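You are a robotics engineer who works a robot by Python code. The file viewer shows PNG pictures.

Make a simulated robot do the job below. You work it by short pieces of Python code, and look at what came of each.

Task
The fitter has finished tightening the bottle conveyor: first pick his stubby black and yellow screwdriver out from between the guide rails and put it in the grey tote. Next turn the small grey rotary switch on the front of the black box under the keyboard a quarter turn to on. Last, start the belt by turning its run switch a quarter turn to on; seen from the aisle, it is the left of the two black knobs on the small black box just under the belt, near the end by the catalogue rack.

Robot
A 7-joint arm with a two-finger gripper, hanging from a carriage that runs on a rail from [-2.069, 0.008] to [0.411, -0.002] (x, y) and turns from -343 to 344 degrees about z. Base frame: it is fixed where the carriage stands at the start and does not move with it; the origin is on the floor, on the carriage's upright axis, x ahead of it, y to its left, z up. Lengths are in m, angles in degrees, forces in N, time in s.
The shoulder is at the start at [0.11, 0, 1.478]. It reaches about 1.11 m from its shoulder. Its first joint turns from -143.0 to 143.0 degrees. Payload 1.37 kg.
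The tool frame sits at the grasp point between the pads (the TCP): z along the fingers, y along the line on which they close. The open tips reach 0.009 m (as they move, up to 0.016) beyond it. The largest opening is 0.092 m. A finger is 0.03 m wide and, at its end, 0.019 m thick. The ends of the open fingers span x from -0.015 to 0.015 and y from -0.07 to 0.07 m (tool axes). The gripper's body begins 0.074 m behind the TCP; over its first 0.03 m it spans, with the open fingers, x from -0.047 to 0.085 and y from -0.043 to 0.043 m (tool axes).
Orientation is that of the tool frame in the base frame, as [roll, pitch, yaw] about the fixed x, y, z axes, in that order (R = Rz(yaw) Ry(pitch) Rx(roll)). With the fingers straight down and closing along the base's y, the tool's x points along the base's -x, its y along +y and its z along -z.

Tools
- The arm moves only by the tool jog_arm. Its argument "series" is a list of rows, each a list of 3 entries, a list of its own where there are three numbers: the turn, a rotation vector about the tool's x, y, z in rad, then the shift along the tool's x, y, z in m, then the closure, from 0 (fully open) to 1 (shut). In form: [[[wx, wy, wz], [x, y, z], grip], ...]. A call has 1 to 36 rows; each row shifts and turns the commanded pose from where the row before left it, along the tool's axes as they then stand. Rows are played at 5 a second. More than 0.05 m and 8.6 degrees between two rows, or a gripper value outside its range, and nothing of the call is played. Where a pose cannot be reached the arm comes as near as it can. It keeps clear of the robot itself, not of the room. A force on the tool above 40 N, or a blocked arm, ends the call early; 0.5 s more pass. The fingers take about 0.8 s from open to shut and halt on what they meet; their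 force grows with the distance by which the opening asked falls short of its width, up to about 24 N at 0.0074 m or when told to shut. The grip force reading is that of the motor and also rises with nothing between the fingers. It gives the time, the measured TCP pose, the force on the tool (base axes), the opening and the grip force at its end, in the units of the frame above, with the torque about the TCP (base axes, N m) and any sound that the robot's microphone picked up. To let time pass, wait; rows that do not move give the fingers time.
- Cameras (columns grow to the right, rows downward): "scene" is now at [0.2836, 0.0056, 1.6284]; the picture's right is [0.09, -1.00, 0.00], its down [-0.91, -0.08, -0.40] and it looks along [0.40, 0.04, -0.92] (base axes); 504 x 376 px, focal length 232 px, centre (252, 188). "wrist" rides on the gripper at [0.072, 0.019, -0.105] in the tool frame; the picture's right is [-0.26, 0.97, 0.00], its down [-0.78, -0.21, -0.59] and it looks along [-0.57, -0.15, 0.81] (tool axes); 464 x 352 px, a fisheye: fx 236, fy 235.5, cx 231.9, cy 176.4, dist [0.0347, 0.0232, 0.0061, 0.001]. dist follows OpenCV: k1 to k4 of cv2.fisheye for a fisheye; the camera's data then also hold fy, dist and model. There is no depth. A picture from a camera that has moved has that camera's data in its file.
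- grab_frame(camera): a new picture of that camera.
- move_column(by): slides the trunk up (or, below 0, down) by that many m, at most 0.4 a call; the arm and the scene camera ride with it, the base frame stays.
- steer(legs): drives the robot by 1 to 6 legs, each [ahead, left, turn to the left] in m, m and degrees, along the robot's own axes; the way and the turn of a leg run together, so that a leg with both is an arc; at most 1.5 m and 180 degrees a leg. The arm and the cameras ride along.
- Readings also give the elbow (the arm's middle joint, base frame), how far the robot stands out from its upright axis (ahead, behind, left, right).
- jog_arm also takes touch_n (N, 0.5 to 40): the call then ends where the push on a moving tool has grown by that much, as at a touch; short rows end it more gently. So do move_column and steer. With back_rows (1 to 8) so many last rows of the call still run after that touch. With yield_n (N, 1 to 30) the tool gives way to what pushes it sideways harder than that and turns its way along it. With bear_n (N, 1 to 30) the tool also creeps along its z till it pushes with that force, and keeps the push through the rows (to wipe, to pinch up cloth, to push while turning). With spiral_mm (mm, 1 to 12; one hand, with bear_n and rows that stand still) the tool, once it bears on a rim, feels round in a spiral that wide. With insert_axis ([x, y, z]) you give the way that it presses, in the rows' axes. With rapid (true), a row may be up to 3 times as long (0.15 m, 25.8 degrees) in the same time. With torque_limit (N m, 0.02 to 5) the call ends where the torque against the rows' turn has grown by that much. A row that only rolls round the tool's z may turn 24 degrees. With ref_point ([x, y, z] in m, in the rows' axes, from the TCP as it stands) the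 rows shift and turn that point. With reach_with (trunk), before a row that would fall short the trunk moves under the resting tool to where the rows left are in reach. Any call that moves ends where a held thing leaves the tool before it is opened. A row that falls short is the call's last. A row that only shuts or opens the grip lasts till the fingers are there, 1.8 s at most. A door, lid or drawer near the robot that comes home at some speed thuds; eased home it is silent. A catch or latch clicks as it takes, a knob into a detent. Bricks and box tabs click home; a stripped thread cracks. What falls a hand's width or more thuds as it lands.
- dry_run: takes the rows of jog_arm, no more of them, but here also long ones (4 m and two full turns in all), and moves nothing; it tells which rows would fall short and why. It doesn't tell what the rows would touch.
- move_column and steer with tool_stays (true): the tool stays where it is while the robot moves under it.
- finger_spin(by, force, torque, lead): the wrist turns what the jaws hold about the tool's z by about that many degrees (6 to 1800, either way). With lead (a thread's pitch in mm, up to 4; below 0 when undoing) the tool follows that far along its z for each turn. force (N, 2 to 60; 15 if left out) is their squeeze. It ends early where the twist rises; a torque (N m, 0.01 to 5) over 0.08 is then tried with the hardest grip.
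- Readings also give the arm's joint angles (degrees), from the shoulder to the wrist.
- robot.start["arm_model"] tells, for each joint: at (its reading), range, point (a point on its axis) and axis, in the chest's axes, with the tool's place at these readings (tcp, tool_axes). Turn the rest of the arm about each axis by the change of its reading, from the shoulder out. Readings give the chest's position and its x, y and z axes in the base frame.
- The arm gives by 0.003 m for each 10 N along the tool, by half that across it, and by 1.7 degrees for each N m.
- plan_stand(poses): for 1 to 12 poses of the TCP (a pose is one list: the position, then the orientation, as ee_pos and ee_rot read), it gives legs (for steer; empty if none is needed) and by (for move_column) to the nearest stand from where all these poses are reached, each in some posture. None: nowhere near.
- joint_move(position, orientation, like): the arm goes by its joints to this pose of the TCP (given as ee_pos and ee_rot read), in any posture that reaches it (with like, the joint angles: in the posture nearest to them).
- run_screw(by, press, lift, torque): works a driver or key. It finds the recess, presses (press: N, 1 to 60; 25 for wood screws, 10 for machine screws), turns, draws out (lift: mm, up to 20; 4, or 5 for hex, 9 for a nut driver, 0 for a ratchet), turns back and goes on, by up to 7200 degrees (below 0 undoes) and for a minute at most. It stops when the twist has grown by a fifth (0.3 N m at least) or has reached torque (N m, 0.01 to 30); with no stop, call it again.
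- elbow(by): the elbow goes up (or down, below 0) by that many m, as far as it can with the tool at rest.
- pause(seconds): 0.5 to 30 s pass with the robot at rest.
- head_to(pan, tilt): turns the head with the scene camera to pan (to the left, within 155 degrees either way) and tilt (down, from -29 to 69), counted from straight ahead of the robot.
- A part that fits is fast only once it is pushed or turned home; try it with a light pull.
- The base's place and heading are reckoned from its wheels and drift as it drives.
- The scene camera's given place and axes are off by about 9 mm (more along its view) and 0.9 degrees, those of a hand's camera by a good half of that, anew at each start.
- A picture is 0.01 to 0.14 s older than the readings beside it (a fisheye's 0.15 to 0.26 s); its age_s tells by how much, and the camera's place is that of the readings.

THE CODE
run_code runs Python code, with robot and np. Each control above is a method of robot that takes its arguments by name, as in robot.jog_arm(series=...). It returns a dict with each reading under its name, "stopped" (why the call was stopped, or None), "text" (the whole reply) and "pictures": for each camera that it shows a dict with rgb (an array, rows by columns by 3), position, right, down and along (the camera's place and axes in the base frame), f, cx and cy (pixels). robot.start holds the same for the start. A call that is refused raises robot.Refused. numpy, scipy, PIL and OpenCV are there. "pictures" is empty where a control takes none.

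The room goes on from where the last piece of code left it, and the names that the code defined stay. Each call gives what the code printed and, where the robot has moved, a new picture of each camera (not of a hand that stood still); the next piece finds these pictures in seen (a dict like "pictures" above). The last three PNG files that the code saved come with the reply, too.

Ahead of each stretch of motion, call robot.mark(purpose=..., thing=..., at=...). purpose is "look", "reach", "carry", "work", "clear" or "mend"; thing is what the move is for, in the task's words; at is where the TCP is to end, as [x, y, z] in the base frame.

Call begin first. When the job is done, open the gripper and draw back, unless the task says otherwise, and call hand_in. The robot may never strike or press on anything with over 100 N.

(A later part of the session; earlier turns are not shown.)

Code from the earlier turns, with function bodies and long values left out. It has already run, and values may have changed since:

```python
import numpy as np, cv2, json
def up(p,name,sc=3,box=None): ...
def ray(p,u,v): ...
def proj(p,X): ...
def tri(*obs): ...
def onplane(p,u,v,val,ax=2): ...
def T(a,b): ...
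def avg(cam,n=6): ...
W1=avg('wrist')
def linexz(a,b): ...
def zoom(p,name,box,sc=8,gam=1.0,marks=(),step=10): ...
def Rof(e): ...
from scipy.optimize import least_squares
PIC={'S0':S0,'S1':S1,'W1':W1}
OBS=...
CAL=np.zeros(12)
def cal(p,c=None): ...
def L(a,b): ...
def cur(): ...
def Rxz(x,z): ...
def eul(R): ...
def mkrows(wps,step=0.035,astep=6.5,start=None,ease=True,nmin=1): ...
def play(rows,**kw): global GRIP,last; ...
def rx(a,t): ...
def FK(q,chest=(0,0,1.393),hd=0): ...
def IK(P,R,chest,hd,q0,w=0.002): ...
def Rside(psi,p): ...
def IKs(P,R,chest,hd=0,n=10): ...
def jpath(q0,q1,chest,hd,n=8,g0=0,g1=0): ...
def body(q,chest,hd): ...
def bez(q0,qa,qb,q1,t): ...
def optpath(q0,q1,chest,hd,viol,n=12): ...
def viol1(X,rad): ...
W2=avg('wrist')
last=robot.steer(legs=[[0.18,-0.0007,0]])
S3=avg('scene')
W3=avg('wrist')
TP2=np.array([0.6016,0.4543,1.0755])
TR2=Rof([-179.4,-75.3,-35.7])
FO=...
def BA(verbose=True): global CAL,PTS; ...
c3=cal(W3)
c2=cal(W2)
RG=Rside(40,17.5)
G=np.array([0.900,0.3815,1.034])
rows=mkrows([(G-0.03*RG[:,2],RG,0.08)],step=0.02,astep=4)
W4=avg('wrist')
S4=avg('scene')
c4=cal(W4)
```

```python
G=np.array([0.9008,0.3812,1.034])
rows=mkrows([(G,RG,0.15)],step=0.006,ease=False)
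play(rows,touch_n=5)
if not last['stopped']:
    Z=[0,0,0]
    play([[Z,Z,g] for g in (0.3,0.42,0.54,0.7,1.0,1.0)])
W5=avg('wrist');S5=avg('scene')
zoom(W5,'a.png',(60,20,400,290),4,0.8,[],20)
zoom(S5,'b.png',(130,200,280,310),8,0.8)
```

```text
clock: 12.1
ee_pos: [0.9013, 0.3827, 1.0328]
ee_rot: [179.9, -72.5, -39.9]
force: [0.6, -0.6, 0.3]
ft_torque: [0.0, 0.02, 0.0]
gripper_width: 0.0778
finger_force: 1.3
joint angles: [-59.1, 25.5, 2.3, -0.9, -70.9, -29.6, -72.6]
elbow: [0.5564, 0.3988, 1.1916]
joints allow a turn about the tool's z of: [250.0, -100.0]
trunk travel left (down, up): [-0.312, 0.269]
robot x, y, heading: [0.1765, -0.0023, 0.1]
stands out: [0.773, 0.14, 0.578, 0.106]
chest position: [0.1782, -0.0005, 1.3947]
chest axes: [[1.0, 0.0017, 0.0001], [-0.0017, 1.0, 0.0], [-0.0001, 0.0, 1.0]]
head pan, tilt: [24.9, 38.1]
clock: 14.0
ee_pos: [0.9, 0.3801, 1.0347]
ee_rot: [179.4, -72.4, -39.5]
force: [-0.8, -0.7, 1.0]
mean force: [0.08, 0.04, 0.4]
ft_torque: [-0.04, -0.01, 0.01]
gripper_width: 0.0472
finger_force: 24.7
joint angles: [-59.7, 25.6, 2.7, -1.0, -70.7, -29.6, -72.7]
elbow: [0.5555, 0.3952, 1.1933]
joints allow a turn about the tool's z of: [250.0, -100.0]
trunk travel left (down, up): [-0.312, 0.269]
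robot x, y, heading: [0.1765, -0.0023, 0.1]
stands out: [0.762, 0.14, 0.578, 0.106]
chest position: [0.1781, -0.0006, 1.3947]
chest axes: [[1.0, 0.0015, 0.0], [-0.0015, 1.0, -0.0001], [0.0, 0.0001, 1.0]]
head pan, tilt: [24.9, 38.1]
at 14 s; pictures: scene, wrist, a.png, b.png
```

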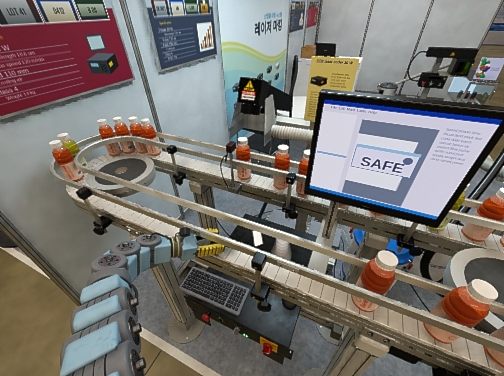

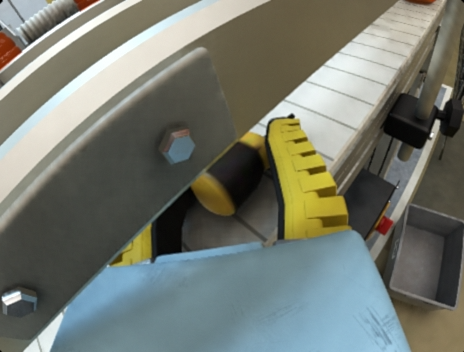

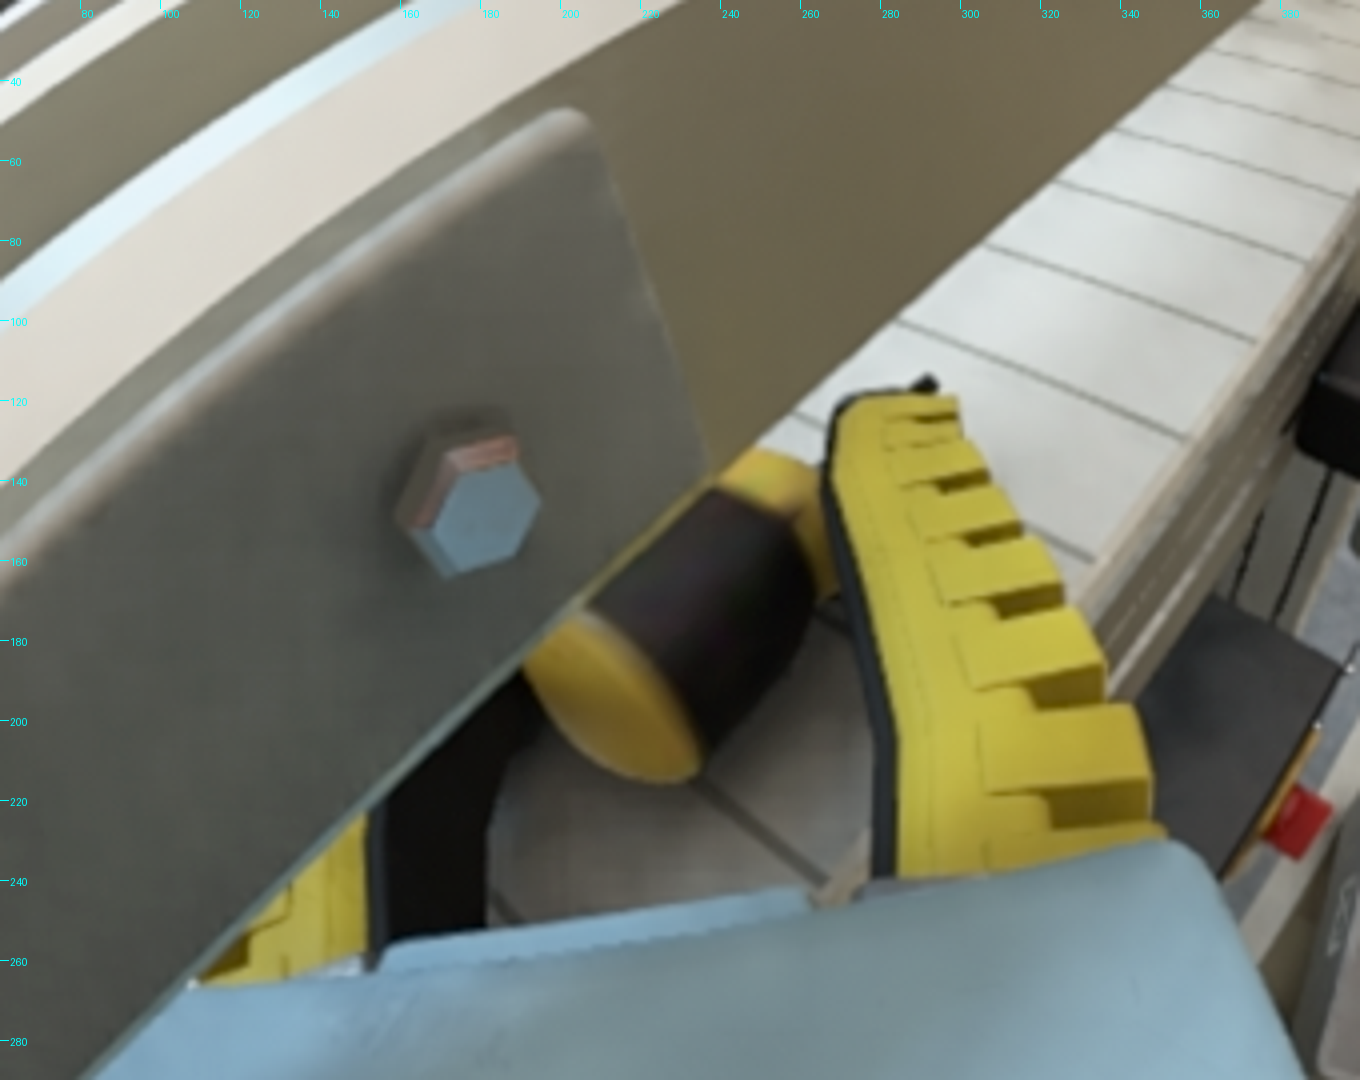

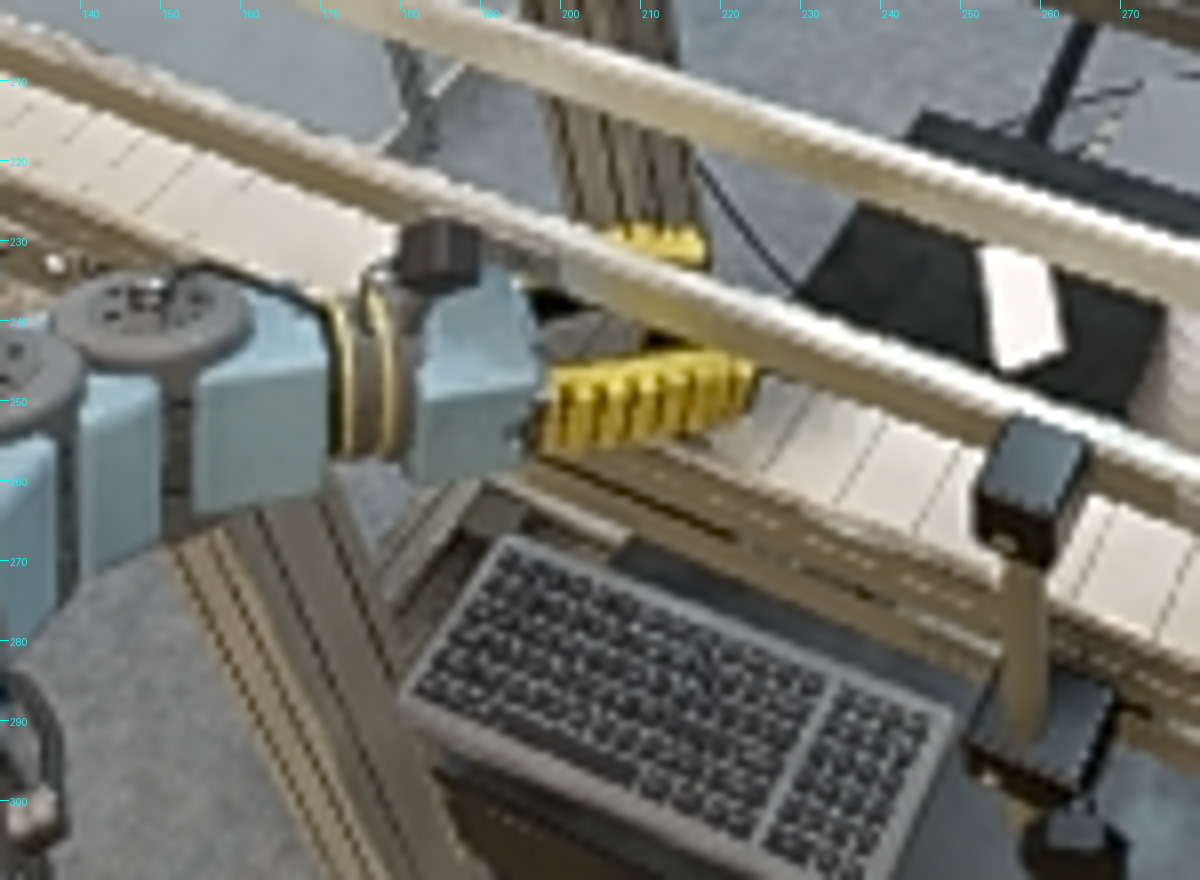

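```python
robot.mark(purpose="carry",thing="stubby black and yellow screwdriver",at=[0.525,-0.11,0.07])
rows=[[Z,[x,0,-d],1.0] for x,d in((0.001,0.004),(0,0.01),(0,0.016),(0,0.022),(0,0.028),(0,0.028),(0,0.02),(0,0.01))]
print(robot.dry_run(series=rows)['text'])
play(rows)
```

```text
every row is in reach
clock: 16.2
ee_pos: [0.8049, 0.4585, 1.073]
ee_rot: [-179.7, -72.3, -40.5]
force: [0.3, 0.5, -1.0]
ft_torque: [-0.03, -0.01, -0.01]
gripper_width: 0.047
finger_force: 24.2
joint angles: [-61.6, 28.0, -3.1, -2.6, -68.2, -33.8, -68.3]
elbow: [0.4925, 0.447, 1.2341]
out of reach, approached as far as the arm can: row 8 (row 8: the arm can't take that pose from this posture; short by 0.011 m and 0.0 degrees)
joints allow a turn about the tool's z of: [240.0, -100.0]
trunk travel left (down, up): [-0.312, 0.269]
robot x, y, heading: [0.1765, -0.0023, 0.1]
stands out: [0.666, 0.14, 0.655, 0.105]
chest position: [0.178, -0.0007, 1.3945]
chest axes: [[1.0, 0.0015, -0.0001], [-0.0015, 1.0, -0.0001], [0.0001, 0.0001, 1.0]]
head pan, tilt: [24.9, 38.1]
at 16 s; pictures: scene, wrist
```

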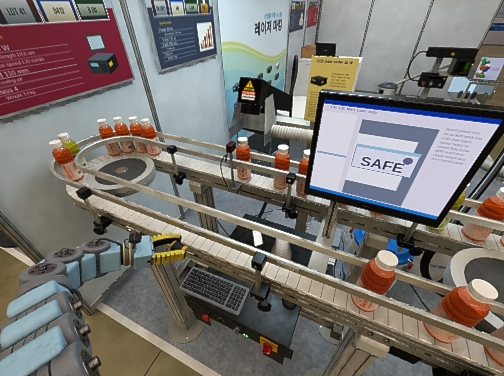

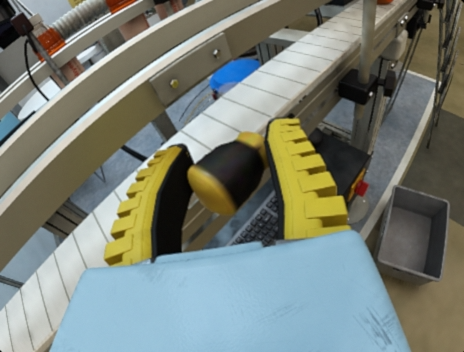

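```python
CH=np.array(last['chest position'])
q0=np.array(last['joint angles'])
def f(q):
    pts,R=FK(q,CH,0);return np.r_[(pts[-1]-[0.335,-0.095,0.378])*[1,1,3],0.05*(R[:,2]-[0,-0.1,-1]),0.0002*(q-q0)[[0,4,6]],0.00002*q[[1,2,3,5]]]
q1=least_squares(f,np.array([-61,0,4,0,-68,-2,-68.])).x;print(q1,FK(q1,CH,0)[0][-1],FK(q1,CH,0)[1])
def viol2(X,rad): return np.maximum(0,X[:,0]+rad-np.interp(X[:,2],[0.98,1.06],[0.72,0.85]))
qs=optpath(q0,q1,CH,0,viol2,14)
w=[]
for q in qs:
    pts,g,R=body(q,CH,0);w.append((pts[-1],R,1.0));print(q.round(0),pts[-1],R[:,2],g[g[:,0].argmax()],pts[:-1,0].max().round(3))
rows=mkrows(w,step=0.045,astep=7.5);print(len(rows),max(np.linalg.norm(x[1]) for x in rows));print(robot.dry_run(series=rows)['text'])
```

```text
[-62.6668  -0.5005   3.914   -1.1309 -68.9755   1.6012 -68.3   ] [ 0.3349 -0.0949  0.3781] [[ 0.9421  0.3349  0.0174]
 [ 0.3351 -0.9376 -0.0931]
 [-0.0149  0.0935 -0.9955]]
[-70.  29.  -1.  -5. -62. -34. -62.] [0.7356 0.466  1.0382] [ 0.7007 -0.6348 -0.3257] [0.7941 0.5086 1.0442] 0.628
[-76.  29.   0.  -8. -57. -34. -58.] [0.677  0.4566 0.9944] [ 0.6779 -0.6477 -0.3478] [0.7355 0.4996 0.9939] 0.573
[-80.  29.   1.  -9. -52. -32. -55.] [0.6312 0.4348 0.9432] [ 0.6555 -0.6546 -0.3765] [0.6886 0.4785 0.9353] 0.531
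[-82.  28.   2. -11. -48. -30. -54.] [0.5969 0.4034 0.8855] [ 0.6286 -0.6572 -0.4158] [0.6522 0.4478 0.8701] 0.501
[-83.  27.   3. -12. -45. -28. -55.] [0.572  0.3646 0.8227] [ 0.5936 -0.6553 -0.4672] [0.6241 0.4097 0.7999] 0.481
[-83.  25.   3. -12. -43. -25. -56.] [0.5535 0.32   0.7559] [ 0.5489 -0.6463 -0.5301] [0.6014 0.3661 0.7267] 0.47
[-82.  23.   3. -12. -42. -21. -58.] [0.5381 0.2709 0.687 ] [ 0.4947 -0.6263 -0.6025] [0.5882 0.3546 0.764 ] 0.462
[-80.  20.   3. -12. -42. -18. -60.] [0.5222 0.2186 0.6183] [ 0.4316 -0.5913 -0.6813] [0.5792 0.3016 0.691 ] 0.456
[-77.  17.   2. -11. -43. -14. -63.] [0.5026 0.1645 0.5524] [ 0.3611 -0.5382 -0.7616] [0.5655 0.246  0.6219] 0.447
[-74.  14.   2. -10. -46. -10. -65.] [0.4769 0.1102 0.4928] [ 0.2855 -0.4661 -0.8374] [0.5447 0.1896 0.56  ] 0.433
[-71.  11.   2.  -9. -49.  -7. -67.] [0.4447 0.0569 0.4429] [ 0.2084 -0.3772 -0.9024] [0.5186 0.0552 0.5427] 0.413
[-68.   7.   3.  -7. -54.  -4. -68.] [0.4077 0.0054 0.4059] [ 0.1348 -0.2777 -0.9512] [ 0.4916 -0.0004  0.4973] 0.387
[-65.   3.   3.  -4. -61.  -1. -69.] [ 0.3694 -0.0448  0.3841] [ 0.0697 -0.1784 -0.9815] [ 0.4613 -0.0517  0.4673] 0.359
[-63.  -1.   4.  -1. -69.   2. -68.] [ 0.3349 -0.0949  0.3781] [ 0.0174 -0.0931 -0.9955] [ 0.4328 -0.0982  0.4545] 0.332
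27 0.043655267727419976
every row is in reach
at 16 s; pictures: scene, wrist
```

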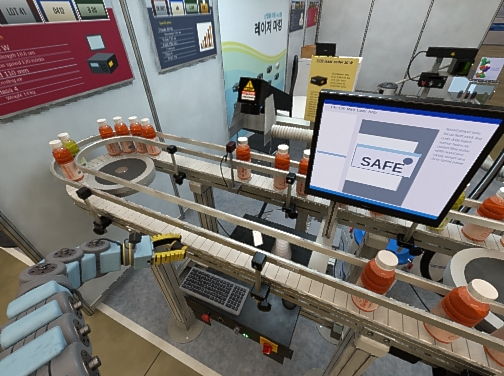

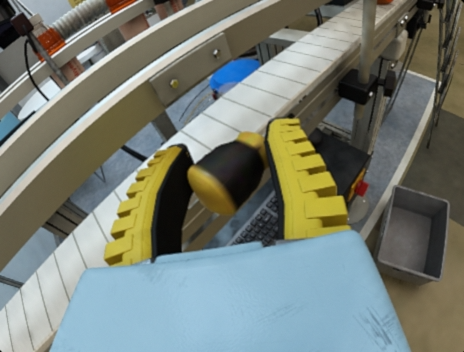

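```python
RH=Rxz([0,0,1],[1,0,0])
for name,K in(('grey',np.array([0.79,0.28,0.652])),('run',np.array([0.81,-0.33,0.87]))):
  for cz in(1.085,1.2,1.3,1.4):
    for cx in(-0.2,-0.1,0,0.1,0.2,0.3,0.38):
        a=np.degrees(np.arctan2(K[1],0.45-cx));sg=np.sign(K[1])
        out=[IK(K-[d,0,0],RH,(cx,0,cz),0,np.array([-a-10*sg,10,8*sg,8,10*sg,15,0.])) for d in(0,0.1)]
        if out[0][1]<2e-3: print(name,cz,cx,[(o[0].round(0).tolist(),round(o[1],3)) for o in out])
```

```text
grey 1.085 -0.1 [([-43.0, 16.0, 8.0, 4.0, -115.0, -11.0, -48.0], np.float64(0.0)), ([-54.0, 8.0, 12.0, 15.0, -73.0, -14.0, -84.0], np.float64(0.0))]
grey 1.085 0 [([-28.0, 8.0, -5.0, 15.0, 77.0, 11.0, 94.0], np.float64(0.0)), ([-31.0, 3.0, -9.0, 21.0, 78.0, 11.0, 83.0], np.float64(0.0))]
grey 1.085 0.1 [([-31.0, 3.0, -9.0, 21.0, 78.0, 11.0, 83.0], np.float64(0.0)), ([-42.0, -1.0, -11.0, 25.0, 75.0, 13.0, 80.0], np.float64(0.0))]
grey 1.085 0.2 [([-42.0, -1.0, -11.0, 25.0, 75.0, 13.0, 80.0], np.float64(0.0)), ([-58.0, -3.0, -14.0, 27.0, 67.0, 17.0, 83.0], np.float64(0.0))]
grey 1.085 0.3 [([-58.0, -3.0, -14.0, 27.0, 68.0, 17.0, 83.0], np.float64(0.0)), ([-76.0, -5.0, -18.0, 28.0, 57.0, 21.0, 87.0], np.float64(0.0))]
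grey 1.085 0.38 [([-72.0, -5.0, -17.0, 28.0, 59.0, 20.0, 86.0], np.float64(0.0)), ([-89.0, -5.0, -21.0, 27.0, 49.0, 26.0, 91.0], np.float64(0.0))]
grey 1.2 0 [([-31.0, 13.0, -2.0, 4.0, 48.0, 16.0, 140.0], np.float64(0.0)), ([-44.0, 6.0, 0.0, 13.0, 71.0, 16.0, 118.0], np.float64(0.0))]
grey 1.2 0.1 [([-45.0, 6.0, 0.0, 13.0, 71.0, 16.0, 118.0], np.float64(0.0)), ([-48.0, 1.0, -4.0, 18.0, 70.0, 18.0, 110.0], np.float64(0.0))]
grey 1.2 0.2 [([-49.0, 1.0, -4.0, 18.0, 70.0, 18.0, 110.0], np.float64(0.0)), ([-55.0, -2.0, -9.0, 20.0, 63.0, 20.0, 108.0], np.float64(0.0))]
grey 1.2 0.3 [([-56.0, -2.0, -8.0, 20.0, 63.0, 20.0, 108.0], np.float64(0.0)), ([-64.0, -4.0, -14.0, 20.0, 53.0, 23.0, 110.0], np.float64(0.0))]
grey 1.2 0.38 [([-62.0, -4.0, -13.0, 20.0, 55.0, 22.0, 110.0], np.float64(0.0)), ([-70.0, -4.0, -19.0, 19.0, 45.0, 27.0, 114.0], np.float64(0.0))]
grey 1.3 0.2 [([-56.0, 6.0, -0.0, 7.0, 65.0, 22.0, 139.0], np.float64(0.0)), ([-58.0, 2.0, -5.0, 11.0, 62.0, 24.0, 131.0], np.float64(0.0))]
grey 1.3 0.3 [([-59.0, 2.0, -5.0, 11.0, 63.0, 24.0, 131.0], np.float64(0.0)), ([-59.0, -0.0, -11.0, 12.0, 53.0, 27.0, 131.0], np.float64(0.0))]
grey 1.3 0.38 [([-59.0, 0.0, -10.0, 12.0, 56.0, 26.0, 131.0], np.float64(0.0)), ([-64.0, -1.0, -14.0, 11.0, 51.0, 31.0, 132.0], np.float64(0.0))]
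run 1.085 -0.1 [([55.0, 18.0, -16.0, 12.0, 50.0, -12.0, 115.0], np.float64(0.0)), ([57.0, 11.0, -18.0, 21.0, 37.0, -19.0, 124.0], np.float64(0.0))]
run 1.085 0 [([21.0, 12.0, 17.0, 20.0, -102.0, 13.0, -41.0], np.float64(0.0)), ([34.0, 8.0, 17.0, 26.0, -103.0, 14.0, -30.0], np.float64(0.0))]
run 1.085 0.1 [([34.0, 8.0, 17.0, 26.0, -103.0, 14.0, -30.0], np.float64(0.0)), ([50.0, 5.0, 17.0, 30.0, -96.0, 16.0, -28.0], np.float64(0.0))]
run 1.085 0.2 [([50.0, 5.0, 17.0, 30.0, -96.0, 16.0, -28.0], np.float64(0.0)), ([68.0, 3.0, 17.0, 33.0, -84.0, 18.0, -33.0], np.float64(0.0))]
run 1.085 0.3 [([68.0, 3.0, 17.0, 33.0, -84.0, 18.0, -33.0], np.float64(0.0)), ([87.0, 2.0, 17.0, 34.0, -68.0, 21.0, -40.0], np.float64(0.0))]
run 1.085 0.38 [([83.0, 2.0, 17.0, 34.0, -71.0, 21.0, -38.0], np.float64(0.0)), ([101.0, 3.0, 19.0, 34.0, -54.0, 24.0, -46.0], np.float64(0.0))]
run 1.2 -0.1 [([48.0, 18.0, -10.0, 7.0, 90.0, -10.0, 76.0], np.float64(0.0)), ([56.0, 10.0, -14.0, 17.0, 57.0, -16.0, 104.0], np.float64(0.0))]
run 1.2 0 [([23.0, 11.0, 12.0, 17.0, -85.0, 11.0, -71.0], np.float64(0.0)), ([32.0, 6.0, 14.0, 22.0, -88.0, 12.0, -59.0], np.float64(0.0))]
run 1.2 0.1 [([32.0, 6.0, 14.0, 22.0, -88.0, 12.0, -59.0], np.float64(0.0)), ([45.0, 3.0, 15.0, 27.0, -84.0, 14.0, -56.0], np.float64(0.0))]
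run 1.2 0.2 [([45.0, 3.0, 15.0, 27.0, -84.0, 14.0, -56.0], np.float64(0.0)), ([62.0, 0.0, 16.0, 29.0, -75.0, 17.0, -60.0], np.float64(0.0))]
run 1.2 0.3 [([62.0, 0.0, 16.0, 29.0, -75.0, 17.0, -60.0], np.float64(0.0)), ([79.0, -1.0, 18.0, 30.0, -63.0, 21.0, -65.0], np.float64(0.0))]
run 1.2 0.38 [([76.0, -1.0, 18.0, 30.0, -65.0, 20.0, -64.0], np.float64(0.0)), ([92.0, -1.0, 20.0, 30.0, -52.0, 25.0, -70.0], np.float64(0.0))]
run 1.3 0 [([35.0, 12.0, 2.0, 12.0, -76.0, 13.0, -103.0], np.float64(0.0)), ([35.0, 6.0, 8.0, 18.0, -77.0, 13.0, -88.0], np.float64(0.0))]
run 1.3 0.1 [([35.0, 6.0, 8.0, 18.0, -77.0, 13.0, -88.0], np.float64(0.0)), ([44.0, 2.0, 10.0, 22.0, -74.0, 15.0, -83.0], np.float64(0.0))]
run 1.3 0.2 [([44.0, 2.0, 10.0, 22.0, -74.0, 15.0, -83.0], np.float64(0.0)), ([56.0, -1.0, 13.0, 24.0, -68.0, 18.0, -83.0], np.float64(0.0))]
run 1.3 0.3 [([57.0, -1.0, 13.0, 24.0, -68.0, 18.0, -83.0], np.float64(0.0)), ([71.0, -2.0, 17.0, 25.0, -58.0, 21.0, -86.0], np.float64(0.0))]
run 1.3 0.38 [([68.0, -2.0, 16.0, 25.0, -60.0, 21.0, -86.0], np.float64(0.0)), ([82.0, -2.0, 20.0, 25.0, -51.0, 25.0, -90.0], np.float64(0.0))]
run 1.4 0.1 [([46.0, 8.0, 0.0, 11.0, -70.0, 17.0, -119.0], np.float64(0.0)), ([49.0, 4.0, 5.0, 16.0, -70.0, 18.0, -108.0], np.float64(0.0))]
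run 1.4 0.2 [([49.0, 4.0, 5.0, 16.0, -70.0, 18.0, -108.0], np.float64(0.0)), ([55.0, 1.0, 9.0, 18.0, -63.0, 20.0, -105.0], np.float64(0.0))]
run 1.4 0.3 [([55.0, 1.0, 9.0, 18.0, -64.0, 20.0, -105.0], np.float64(0.0)), ([63.0, -1.0, 14.0, 19.0, -54.0, 23.0, -107.0], np.float64(0.0))]
run 1.4 0.38 [([61.0, -1.0, 13.0, 19.0, -57.0, 23.0, -106.0], np.float64(0.0)), ([69.0, -2.0, 18.0, 18.0, -48.0, 27.0, -109.0], np.float64(0.0))]
at 16 s; pictures: none, as the robot has not moved
```

```python
robot.mark(purpose="carry",thing="stubby black and yellow screwdriver",at=[0.50,-0.095,0.068])
play(rows)
if not last['stopped'] and np.linalg.norm(np.array(last['ee_pos'])-[0.335,-0.095,0.378])<0.03:
    last=robot.steer(legs=[[0.165,-0.0006,0]]);print(last['text'])
W6=avg('wrist')
TC=[(0.717,-0.269,.178),(0.445,-0.347,.178),(0.337,0.025,.178),(0.617,0.102,.178)]
p,R=cur()
zoom(W6,'a.png',(0,0,464,352),3,0.8,[proj(cal(W6),X) for X in TC+[(p[0],p[1],0.005)]],20)
```

```text
clock: 22.7
ee_pos: [0.3345, -0.096, 0.3796]
ee_rot: [174.6, 0.9, 19.4]
force: [0.3, -0.2, -1.1]
ft_torque: [0.03, 0.02, 0.01]
gripper_width: 0.047
finger_force: 23.6
joint angles: [-86.0, -0.5, 2.7, -2.3, -36.8, 2.3, -77.1]
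elbow: [0.3189, -0.0315, 0.8488]
joints allow a turn about the tool's z of: [360.0, -110.0]
trunk travel left (down, up): [-0.312, 0.269]
robot x, y, heading: [0.1765, -0.0023, 0.1]
stands out: [0.349, 0.14, 0.124, 0.142]
chest position: [0.1781, -0.0006, 1.3947]
chest axes: [[1.0, 0.0016, 0.0], [-0.0016, 1.0, 0.0], [0.0, 0.0, 1.0]]
head pan, tilt: [24.9, 38.1]
clock: 24.4
ee_pos: [0.4969, -0.0969, 0.3792]
ee_rot: [174.6, 0.9, 19.4]
force: [0.0, 0.0, 0.0]
ft_torque: [0.03, -0.03, 0.01]
gripper_width: 0.047
finger_force: 23.9
joint angles: [-86.0, -0.5, 2.7, -2.3, -36.8, 2.3, -77.0]
elbow: [0.4792, -0.0337, 0.8524]
trunk travel left (down, up): [-0.312, 0.269]
robot x, y, heading: [0.3385, 0.0016, 0.1]
stands out: [0.35, 0.14, 0.124, 0.143]
chest position: [0.3399, -0.0008, 1.395]
chest axes: [[1.0, 0.0016, 0.0001], [-0.0016, 1.0, -0.0001], [-0.0001, 0.0001, 1.0]]
head pan, tilt: [24.9, 38.1]
at 24 s; pictures: scene, wrist, a.png
```

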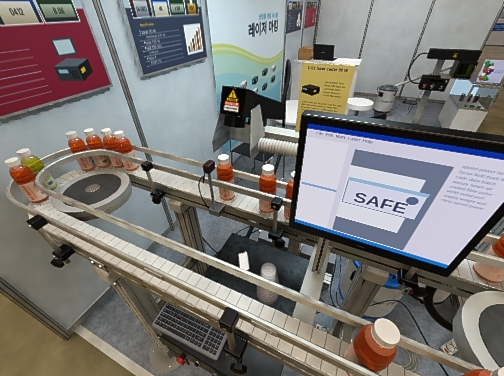

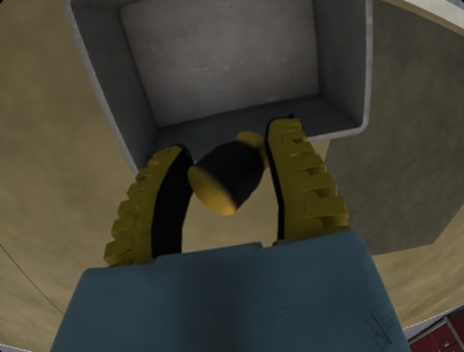

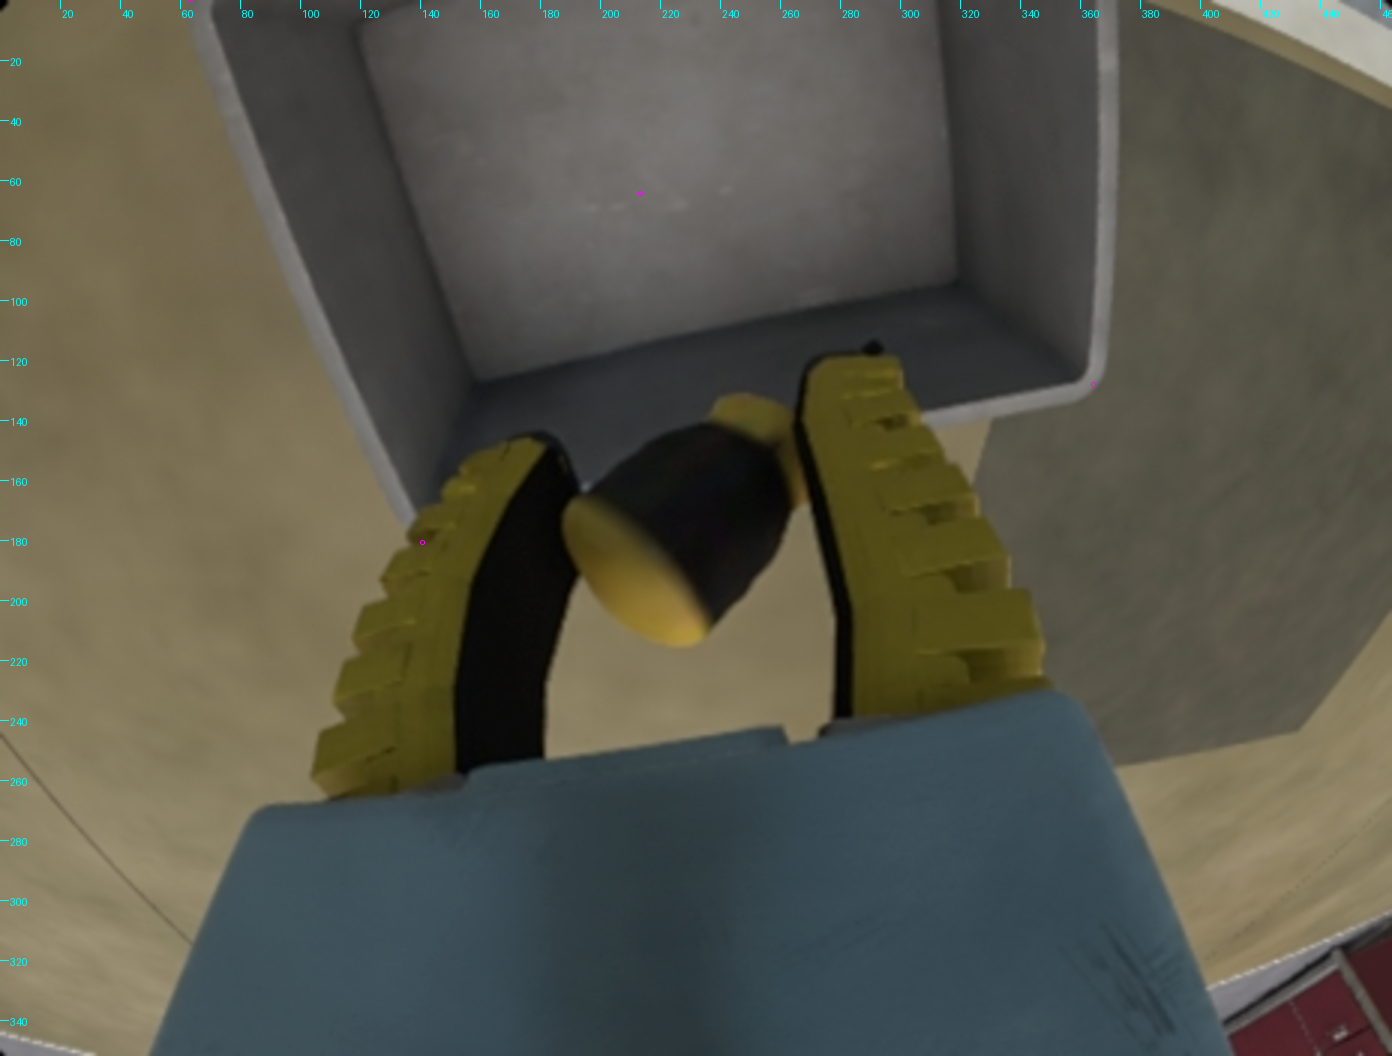

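```python
fl=tri((cal(W6),958/3,280/3),(cal(W2),411,218));print(fl)
if fl[0][2]<0.016:
    last=robot.move_column(by=-0.311);print(last['text'])
```

```text
(array([ 0.4537, -0.3339,  0.0075]), [0.0009, 0.0009])
clock: 28.5
ee_pos: [0.4988, -0.0973, 0.0685]
ee_rot: [174.6, 0.9, 19.5]
force: [0.2, -0.6, -0.9]
ft_torque: [-0.02, 0.0, 0.0]
gripper_width: 0.047
finger_force: 24.2
joint angles: [-88.4, -0.5, 2.6, -2.4, -35.7, 2.4, -75.9]
elbow: [0.4805, -0.0317, 0.5411]
trunk travel left (down, up): [-0.001, 0.58]
robot x, y, heading: [0.3388, 0.0014, 0.1]
stands out: [0.349, 0.14, 0.124, 0.143]
chest position: [0.341, -0.002, 1.0828]
chest axes: [[1.0, 0.0016, 0.0], [-0.0016, 1.0, -0.0001], [0.0, 0.0001, 1.0]]
head pan, tilt: [24.9, 38.1]
at 29 s; pictures: scene, wrist
```

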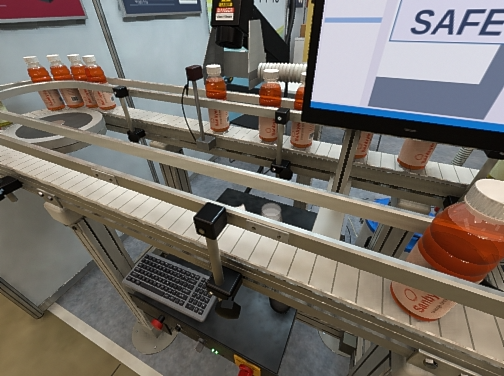

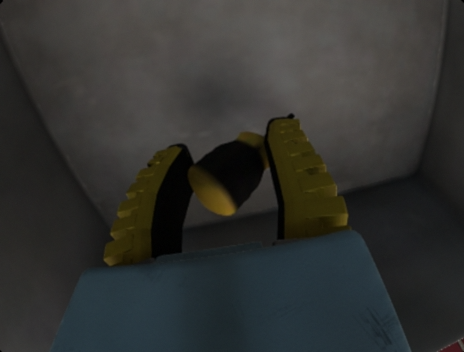

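```python
robot.mark(purpose="clear",thing="stubby black and yellow screwdriver",at=[0.499,-0.097,0.25])
play([[Z,Z,0.5],[Z,Z,0.3],[Z,Z,0.3]])
S7=avg('scene');W7=avg('wrist',3)
zoom(S7,'a.png',(130,290,280,376),9,0.6)
zoom(W7,'b.png',(0,0,464,352),2,0.6,[],40)
```

```text
clock: 29.3
ee_pos: [0.4987, -0.097, 0.0685]
ee_rot: [174.6, 0.9, 19.5]
force: [-0.6, -0.4, 0.3]
mean force: [-0.16, 0.2, -0.63]
ft_torque: [0.0, -0.03, 0.01]
gripper_width: 0.0647
finger_force: 1.4
joint angles: [-88.5, -0.6, 2.6, -2.3, -35.6, 2.3, -75.8]
elbow: [0.4805, -0.0317, 0.5411]
joints allow a turn about the tool's z of: [360.0, -100.0]
trunk travel left (down, up): [-0.001, 0.58]
robot x, y, heading: [0.3388, 0.0014, 0.1]
stands out: [0.349, 0.14, 0.124, 0.15]
chest position: [0.3409, -0.0019, 1.0828]
chest axes: [[1.0, 0.0016, 0.0], [-0.0016, 1.0, 0.0], [0.0, 0.0, 1.0]]
head pan, tilt: [24.9, 38.1]
at 29 s; pictures: scene, wrist, a.png, b.png
```

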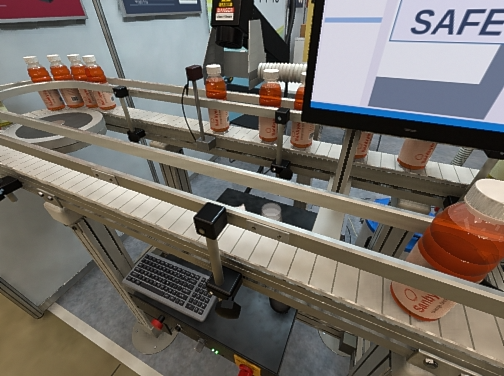

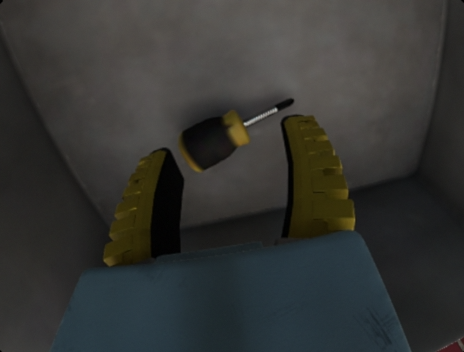

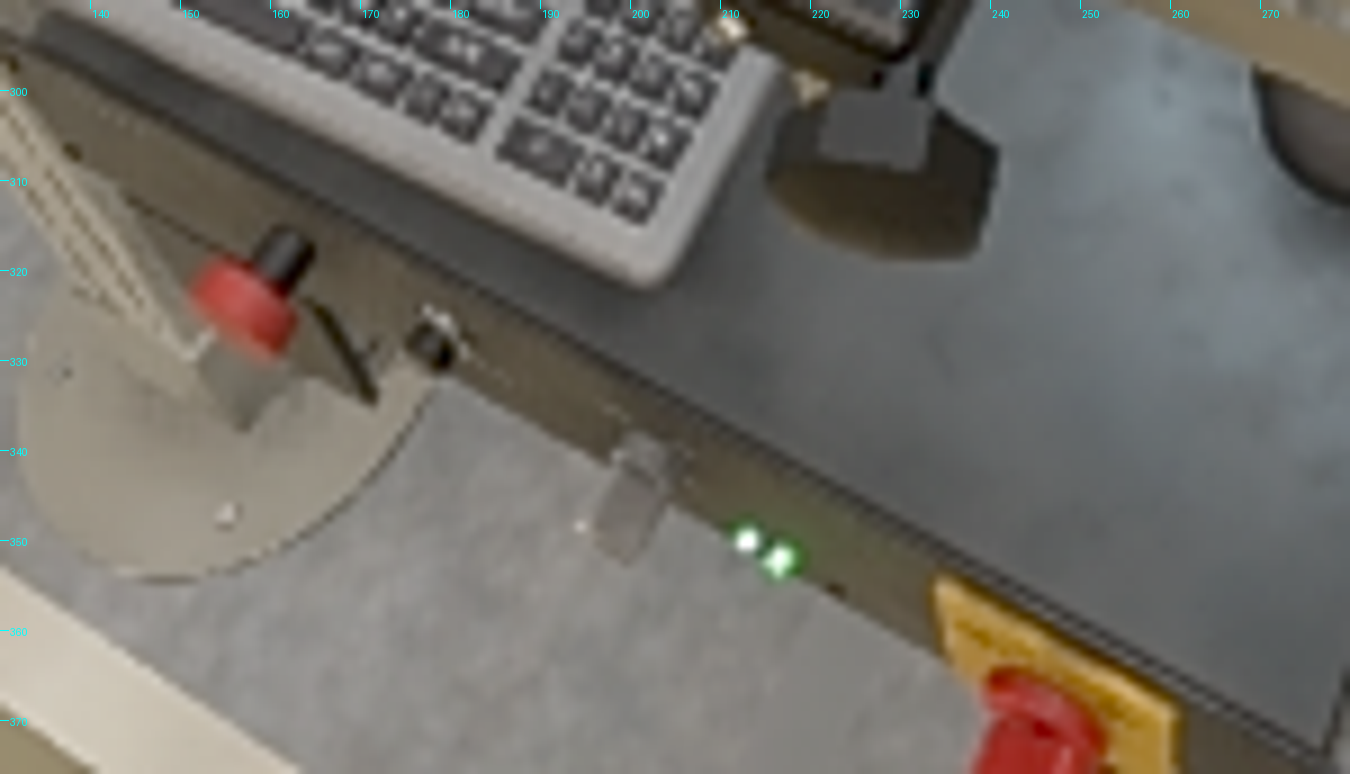

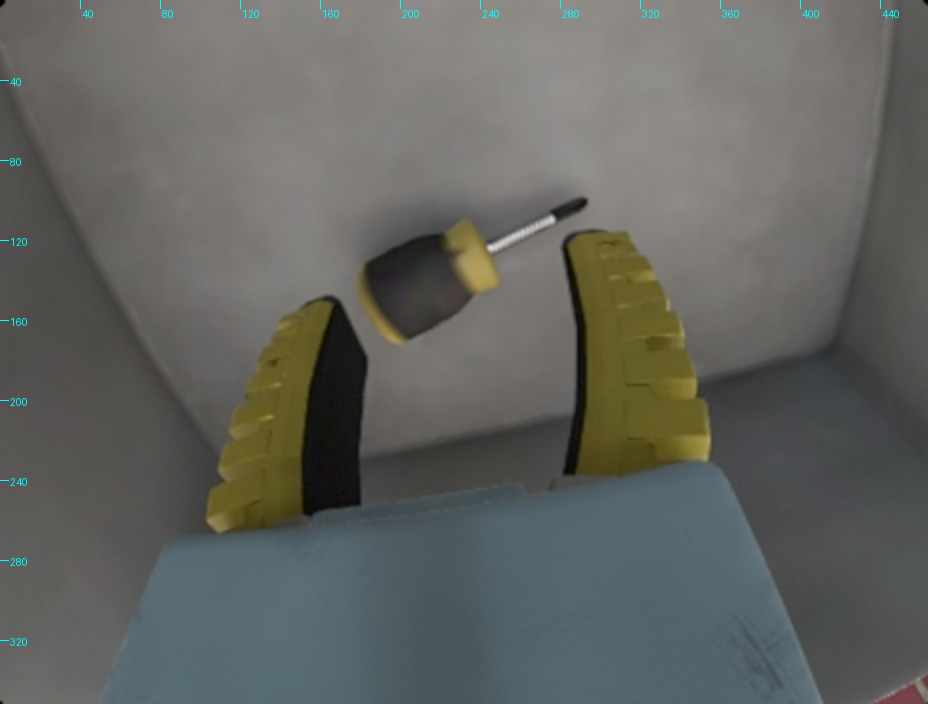

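```python
print('tip',tri((cal(S7),198.3,350),(cal(W2),278,194.5),(cal(W1),417.7,39.3)),'base',tri((cal(S7),201.5,341.5),(cal(W2),274,190),(cal(W1),418.3,46.5)),proj(cal(S7),PTS['led']))
robot.mark(purpose="clear",thing="grey tote",at=[0.499,-0.097,0.25])
last=robot.move_column(by=0.18);print(last['text'])
CH=np.array(last['chest position']);q0=np.array(last['joint angles'])
K1=np.array([0.79,0.28,0.652]);P1=K1-[0.10,0,0]
q1,e=IK(P1,RH,CH,0,np.array([-65,-1,-11,14,-127,-27,-55.]));print(q1,e)
def viol3(X,rad): return np.maximum(0,X[:,0]+rad-0.72)+np.maximum(0,0.23-X[:,2])
qs=optpath(q0,q1,CH,0,viol3,14)
w=[]
for i,q in enumerate(qs):
    pts,g,R=body(q,CH,0);w.append((pts[-1],R,0.3+0.1*(i+1)/14));print(q.round(0),pts[-1],R[:,2],g[g[:,0].argmax()],pts[:-1,0].max().round(3))
w[-1]=(P1,RH,0.4)
rows=mkrows(w,step=0.042,astep=7.5);print(len(rows),max(np.linalg.norm(x[1]) for x in rows));print(robot.dry_run(series=rows)['text'])
```

```text
tip (array([0.7875, 0.2799, 0.65  ]), [0.0032, 0.005, 0.0033]) base (array([0.8071, 0.2797, 0.6543]), [0.002, 0.0012, 0.0008]) [214.7753 350.5939]
clock: 32.1
ee_pos: [0.4969, -0.0981, 0.2481]
ee_rot: [174.6, 1.0, 19.5]
force: [-0.2, -0.3, 0.4]
ft_torque: [-0.02, 0.02, 0.03]
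gripper_width: 0.0647
finger_force: 1.4
joint angles: [-87.3, -0.4, 2.6, -2.5, -34.9, 2.4, -77.8]
elbow: [0.478, -0.0282, 0.721]
trunk travel left (down, up): [-0.181, 0.4]
robot x, y, heading: [0.3388, 0.0014, 0.1]
stands out: [0.349, 0.14, 0.124, 0.15]
chest position: [0.3409, -0.0017, 1.2639]
chest axes: [[1.0, 0.0016, 0.0], [-0.0016, 1.0, 0.0001], [0.0, -0.0001, 1.0]]
head pan, tilt: [24.9, 38.1]
[ -74.6205   -1.5276  -10.6758   15.5439 -116.881   -28.8391  -59.6734] 8.039036691379781e-06
[-88.  -4.   2.   4. -36.  -3. -76.] [ 0.5152 -0.0734  0.2492] [ 0.1345 -0.0586 -0.9892] [ 0.6035 -0.0795  0.3364] 0.495
[-88.  -6.   1.   9. -38.  -7. -74.] [ 0.5274 -0.0464  0.2679] [ 0.2396 -0.0256 -0.9705] [ 0.6057 -0.0566  0.3637] 0.491
[-89.  -8.  -0.  12. -41. -11. -72.] [ 0.5398 -0.0179  0.2963] [ 0.3386  0.0018 -0.9409] [ 0.6076 -0.0329  0.3993] 0.488
[-89.  -9.  -2.  16. -45. -14. -71.] [0.5546 0.0104 0.3292] [ 0.4351  0.0218 -0.9001] [ 0.6109 -0.0094  0.4381] 0.488
[-90. -10.  -3.  18. -51. -17. -71.] [0.5715 0.0376 0.3634] [ 0.5294  0.0339 -0.8477] [0.6153 0.0134 0.4771] 0.491
[-90. -10.  -4.  19. -56. -19. -70.] [0.5892 0.0637 0.3972] [ 0.6195  0.0384 -0.7841] [ 0.6203 -0.0016  0.4032] 0.494
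[-90.  -9.  -5.  20. -63. -21. -70.] [0.6061 0.0894 0.4298] [ 0.703   0.0371 -0.7102] [0.6348 0.0232 0.4379] 0.499
[-89.  -9.  -6.  20. -70. -23. -69.] [0.621  0.1153 0.4613] [ 0.7781  0.0326 -0.6273] [0.6473 0.0484 0.4713] 0.502
[-88.  -8.  -7.  20. -78. -24. -68.] [0.6335 0.1424 0.4921] [ 0.8432  0.0275 -0.5369] [0.6574 0.0749 0.5039] 0.504
[-87.  -7.  -8.  20. -85. -25. -68.] [0.6438 0.171  0.5227] [ 0.8978  0.0238 -0.4397] [0.6656 0.103  0.5361] 0.506
[-85.  -5.  -9.  19. -93. -26. -66.] [0.653  0.2007 0.5538] [ 0.9413  0.022  -0.3367] [0.6726 0.1324 0.5685] 0.509
[ -82.   -4.  -10.   18. -101.  -27.  -65.] [0.6626 0.2305 0.5858] [ 0.9733  0.0203 -0.2285] [0.68   0.1617 0.6012] 0.514
[ -79.   -3.  -10.   17. -109.  -28.  -62.] [0.6744 0.2579 0.6187] [ 0.9932  0.0147 -0.1159] [0.6893 0.1886 0.6343] 0.522
[ -75.   -2.  -11.   16. -117.  -29.  -60.] [0.69  0.28  0.652] [ 1.  0. -0.] [0.702 0.21  0.667] 0.537
17 0.0404253452165048
would fall short: row 7, 8, 9, 10 (row 7: joint 1, 4 at its end (1 is at the shoulder); short by 0.041 m and 5.0 degrees; another posture of the arm reaches the last pose; with reach_with the robot looks for a place from which the rows are in reach)
at 32 s; pictures: scene, wrist
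```

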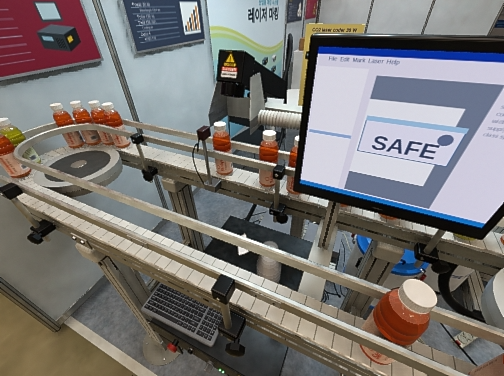

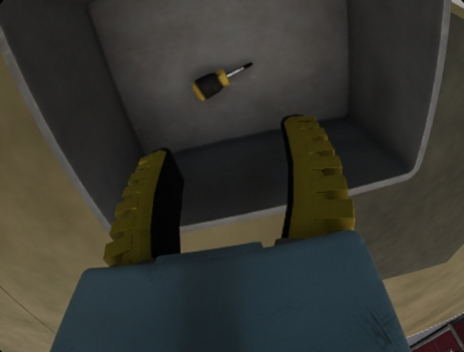

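```python
for t in np.linspace(0,1,13):
    pts,g,R=body(q0+(q1-q0)*t,CH,0);print(pts[-1],g[g[:,0].argmax()],g[:,2].min().round(3))
```

```text
[ 0.4971 -0.0959  0.2483] [ 0.5952 -0.0994  0.3244] 0.23
[ 0.4892 -0.0716  0.2442] [ 0.5849 -0.0657  0.3231] 0.224
[ 0.4892 -0.0412  0.2434] [ 0.5797 -0.0279  0.3275] 0.221
[ 0.4962 -0.0047  0.2471] [0.5787 0.0133 0.3381] 0.221
[0.5092 0.0373 0.2568] [0.5812 0.0565 0.3561] 0.228
[0.5274 0.0831 0.2743] [0.5865 0.1    0.3821] 0.242
[0.5495 0.1304 0.301 ] [0.6025 0.0829 0.3154] 0.266
[0.5746 0.1764 0.338 ] [0.6249 0.1273 0.3564] 0.301
[0.6013 0.2177 0.3854] [0.647  0.1656 0.4069] 0.349
[0.628  0.2511 0.4426] [0.6675 0.1947 0.4656] 0.408
[0.653  0.2738 0.5078] [0.6846 0.2125 0.5305] 0.477
[0.6744 0.2838 0.5787] [0.6967 0.2177 0.5988] 0.54
[0.69  0.28  0.652] [0.702 0.21  0.667] 0.605
at 32 s; pictures: none, as the robot has not moved
```

```python
robot.mark(purpose="reach",thing="small grey rotary switch",at=K1.tolist())
print(Rof([180,-90,0]).round(2),RH)
last=robot.joint_move(position=P1.tolist(),orientation=[180,-90,0],like=q1.tolist());print(last['text'])
W8=avg('wrist')
zoom(W8,'a.png',(0,0,464,352),3,0.6,[proj(cal(W8),X) for X in PTS.values()],20)
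u,v=proj(cal(W8),K1).astype(int);zoom(W8,'b.png',(u-60,v-50,u+60,v+40),11,0.55)
```

```text
[[ 0. -0.  1.]
 [ 0. -1. -0.]
 [ 1.  0. -0.]] [[ 0.  0.  1.]
 [ 0. -1.  0.]
 [ 1.  0.  0.]]
clock: 35.3
ee_pos: [0.6906, 0.2791, 0.6526]
ee_rot: [154.0, -89.9, 25.9]
force: [0.3, -0.3, 0.3]
ft_torque: [-0.01, 0.0, -0.02]
gripper_width: 0.0647
finger_force: 1.3
joint angles: [-75.7, -1.5, -10.3, 15.7, -115.4, -29.0, -60.2]
elbow: [0.3729, 0.0888, 0.7646]
trunk travel left (down, up): [-0.181, 0.4]
robot x, y, heading: [0.3388, 0.0014, 0.1]
stands out: [0.366, 0.14, 0.349, 0.1]
chest position: [0.3409, -0.0018, 1.2642]
chest axes: [[1.0, 0.0016, 0.0], [-0.0016, 1.0, 0.0], [0.0, 0.0, 1.0]]
head pan, tilt: [24.9, 38.1]
at 35 s; pictures: scene, wrist, a.png, b.png
```

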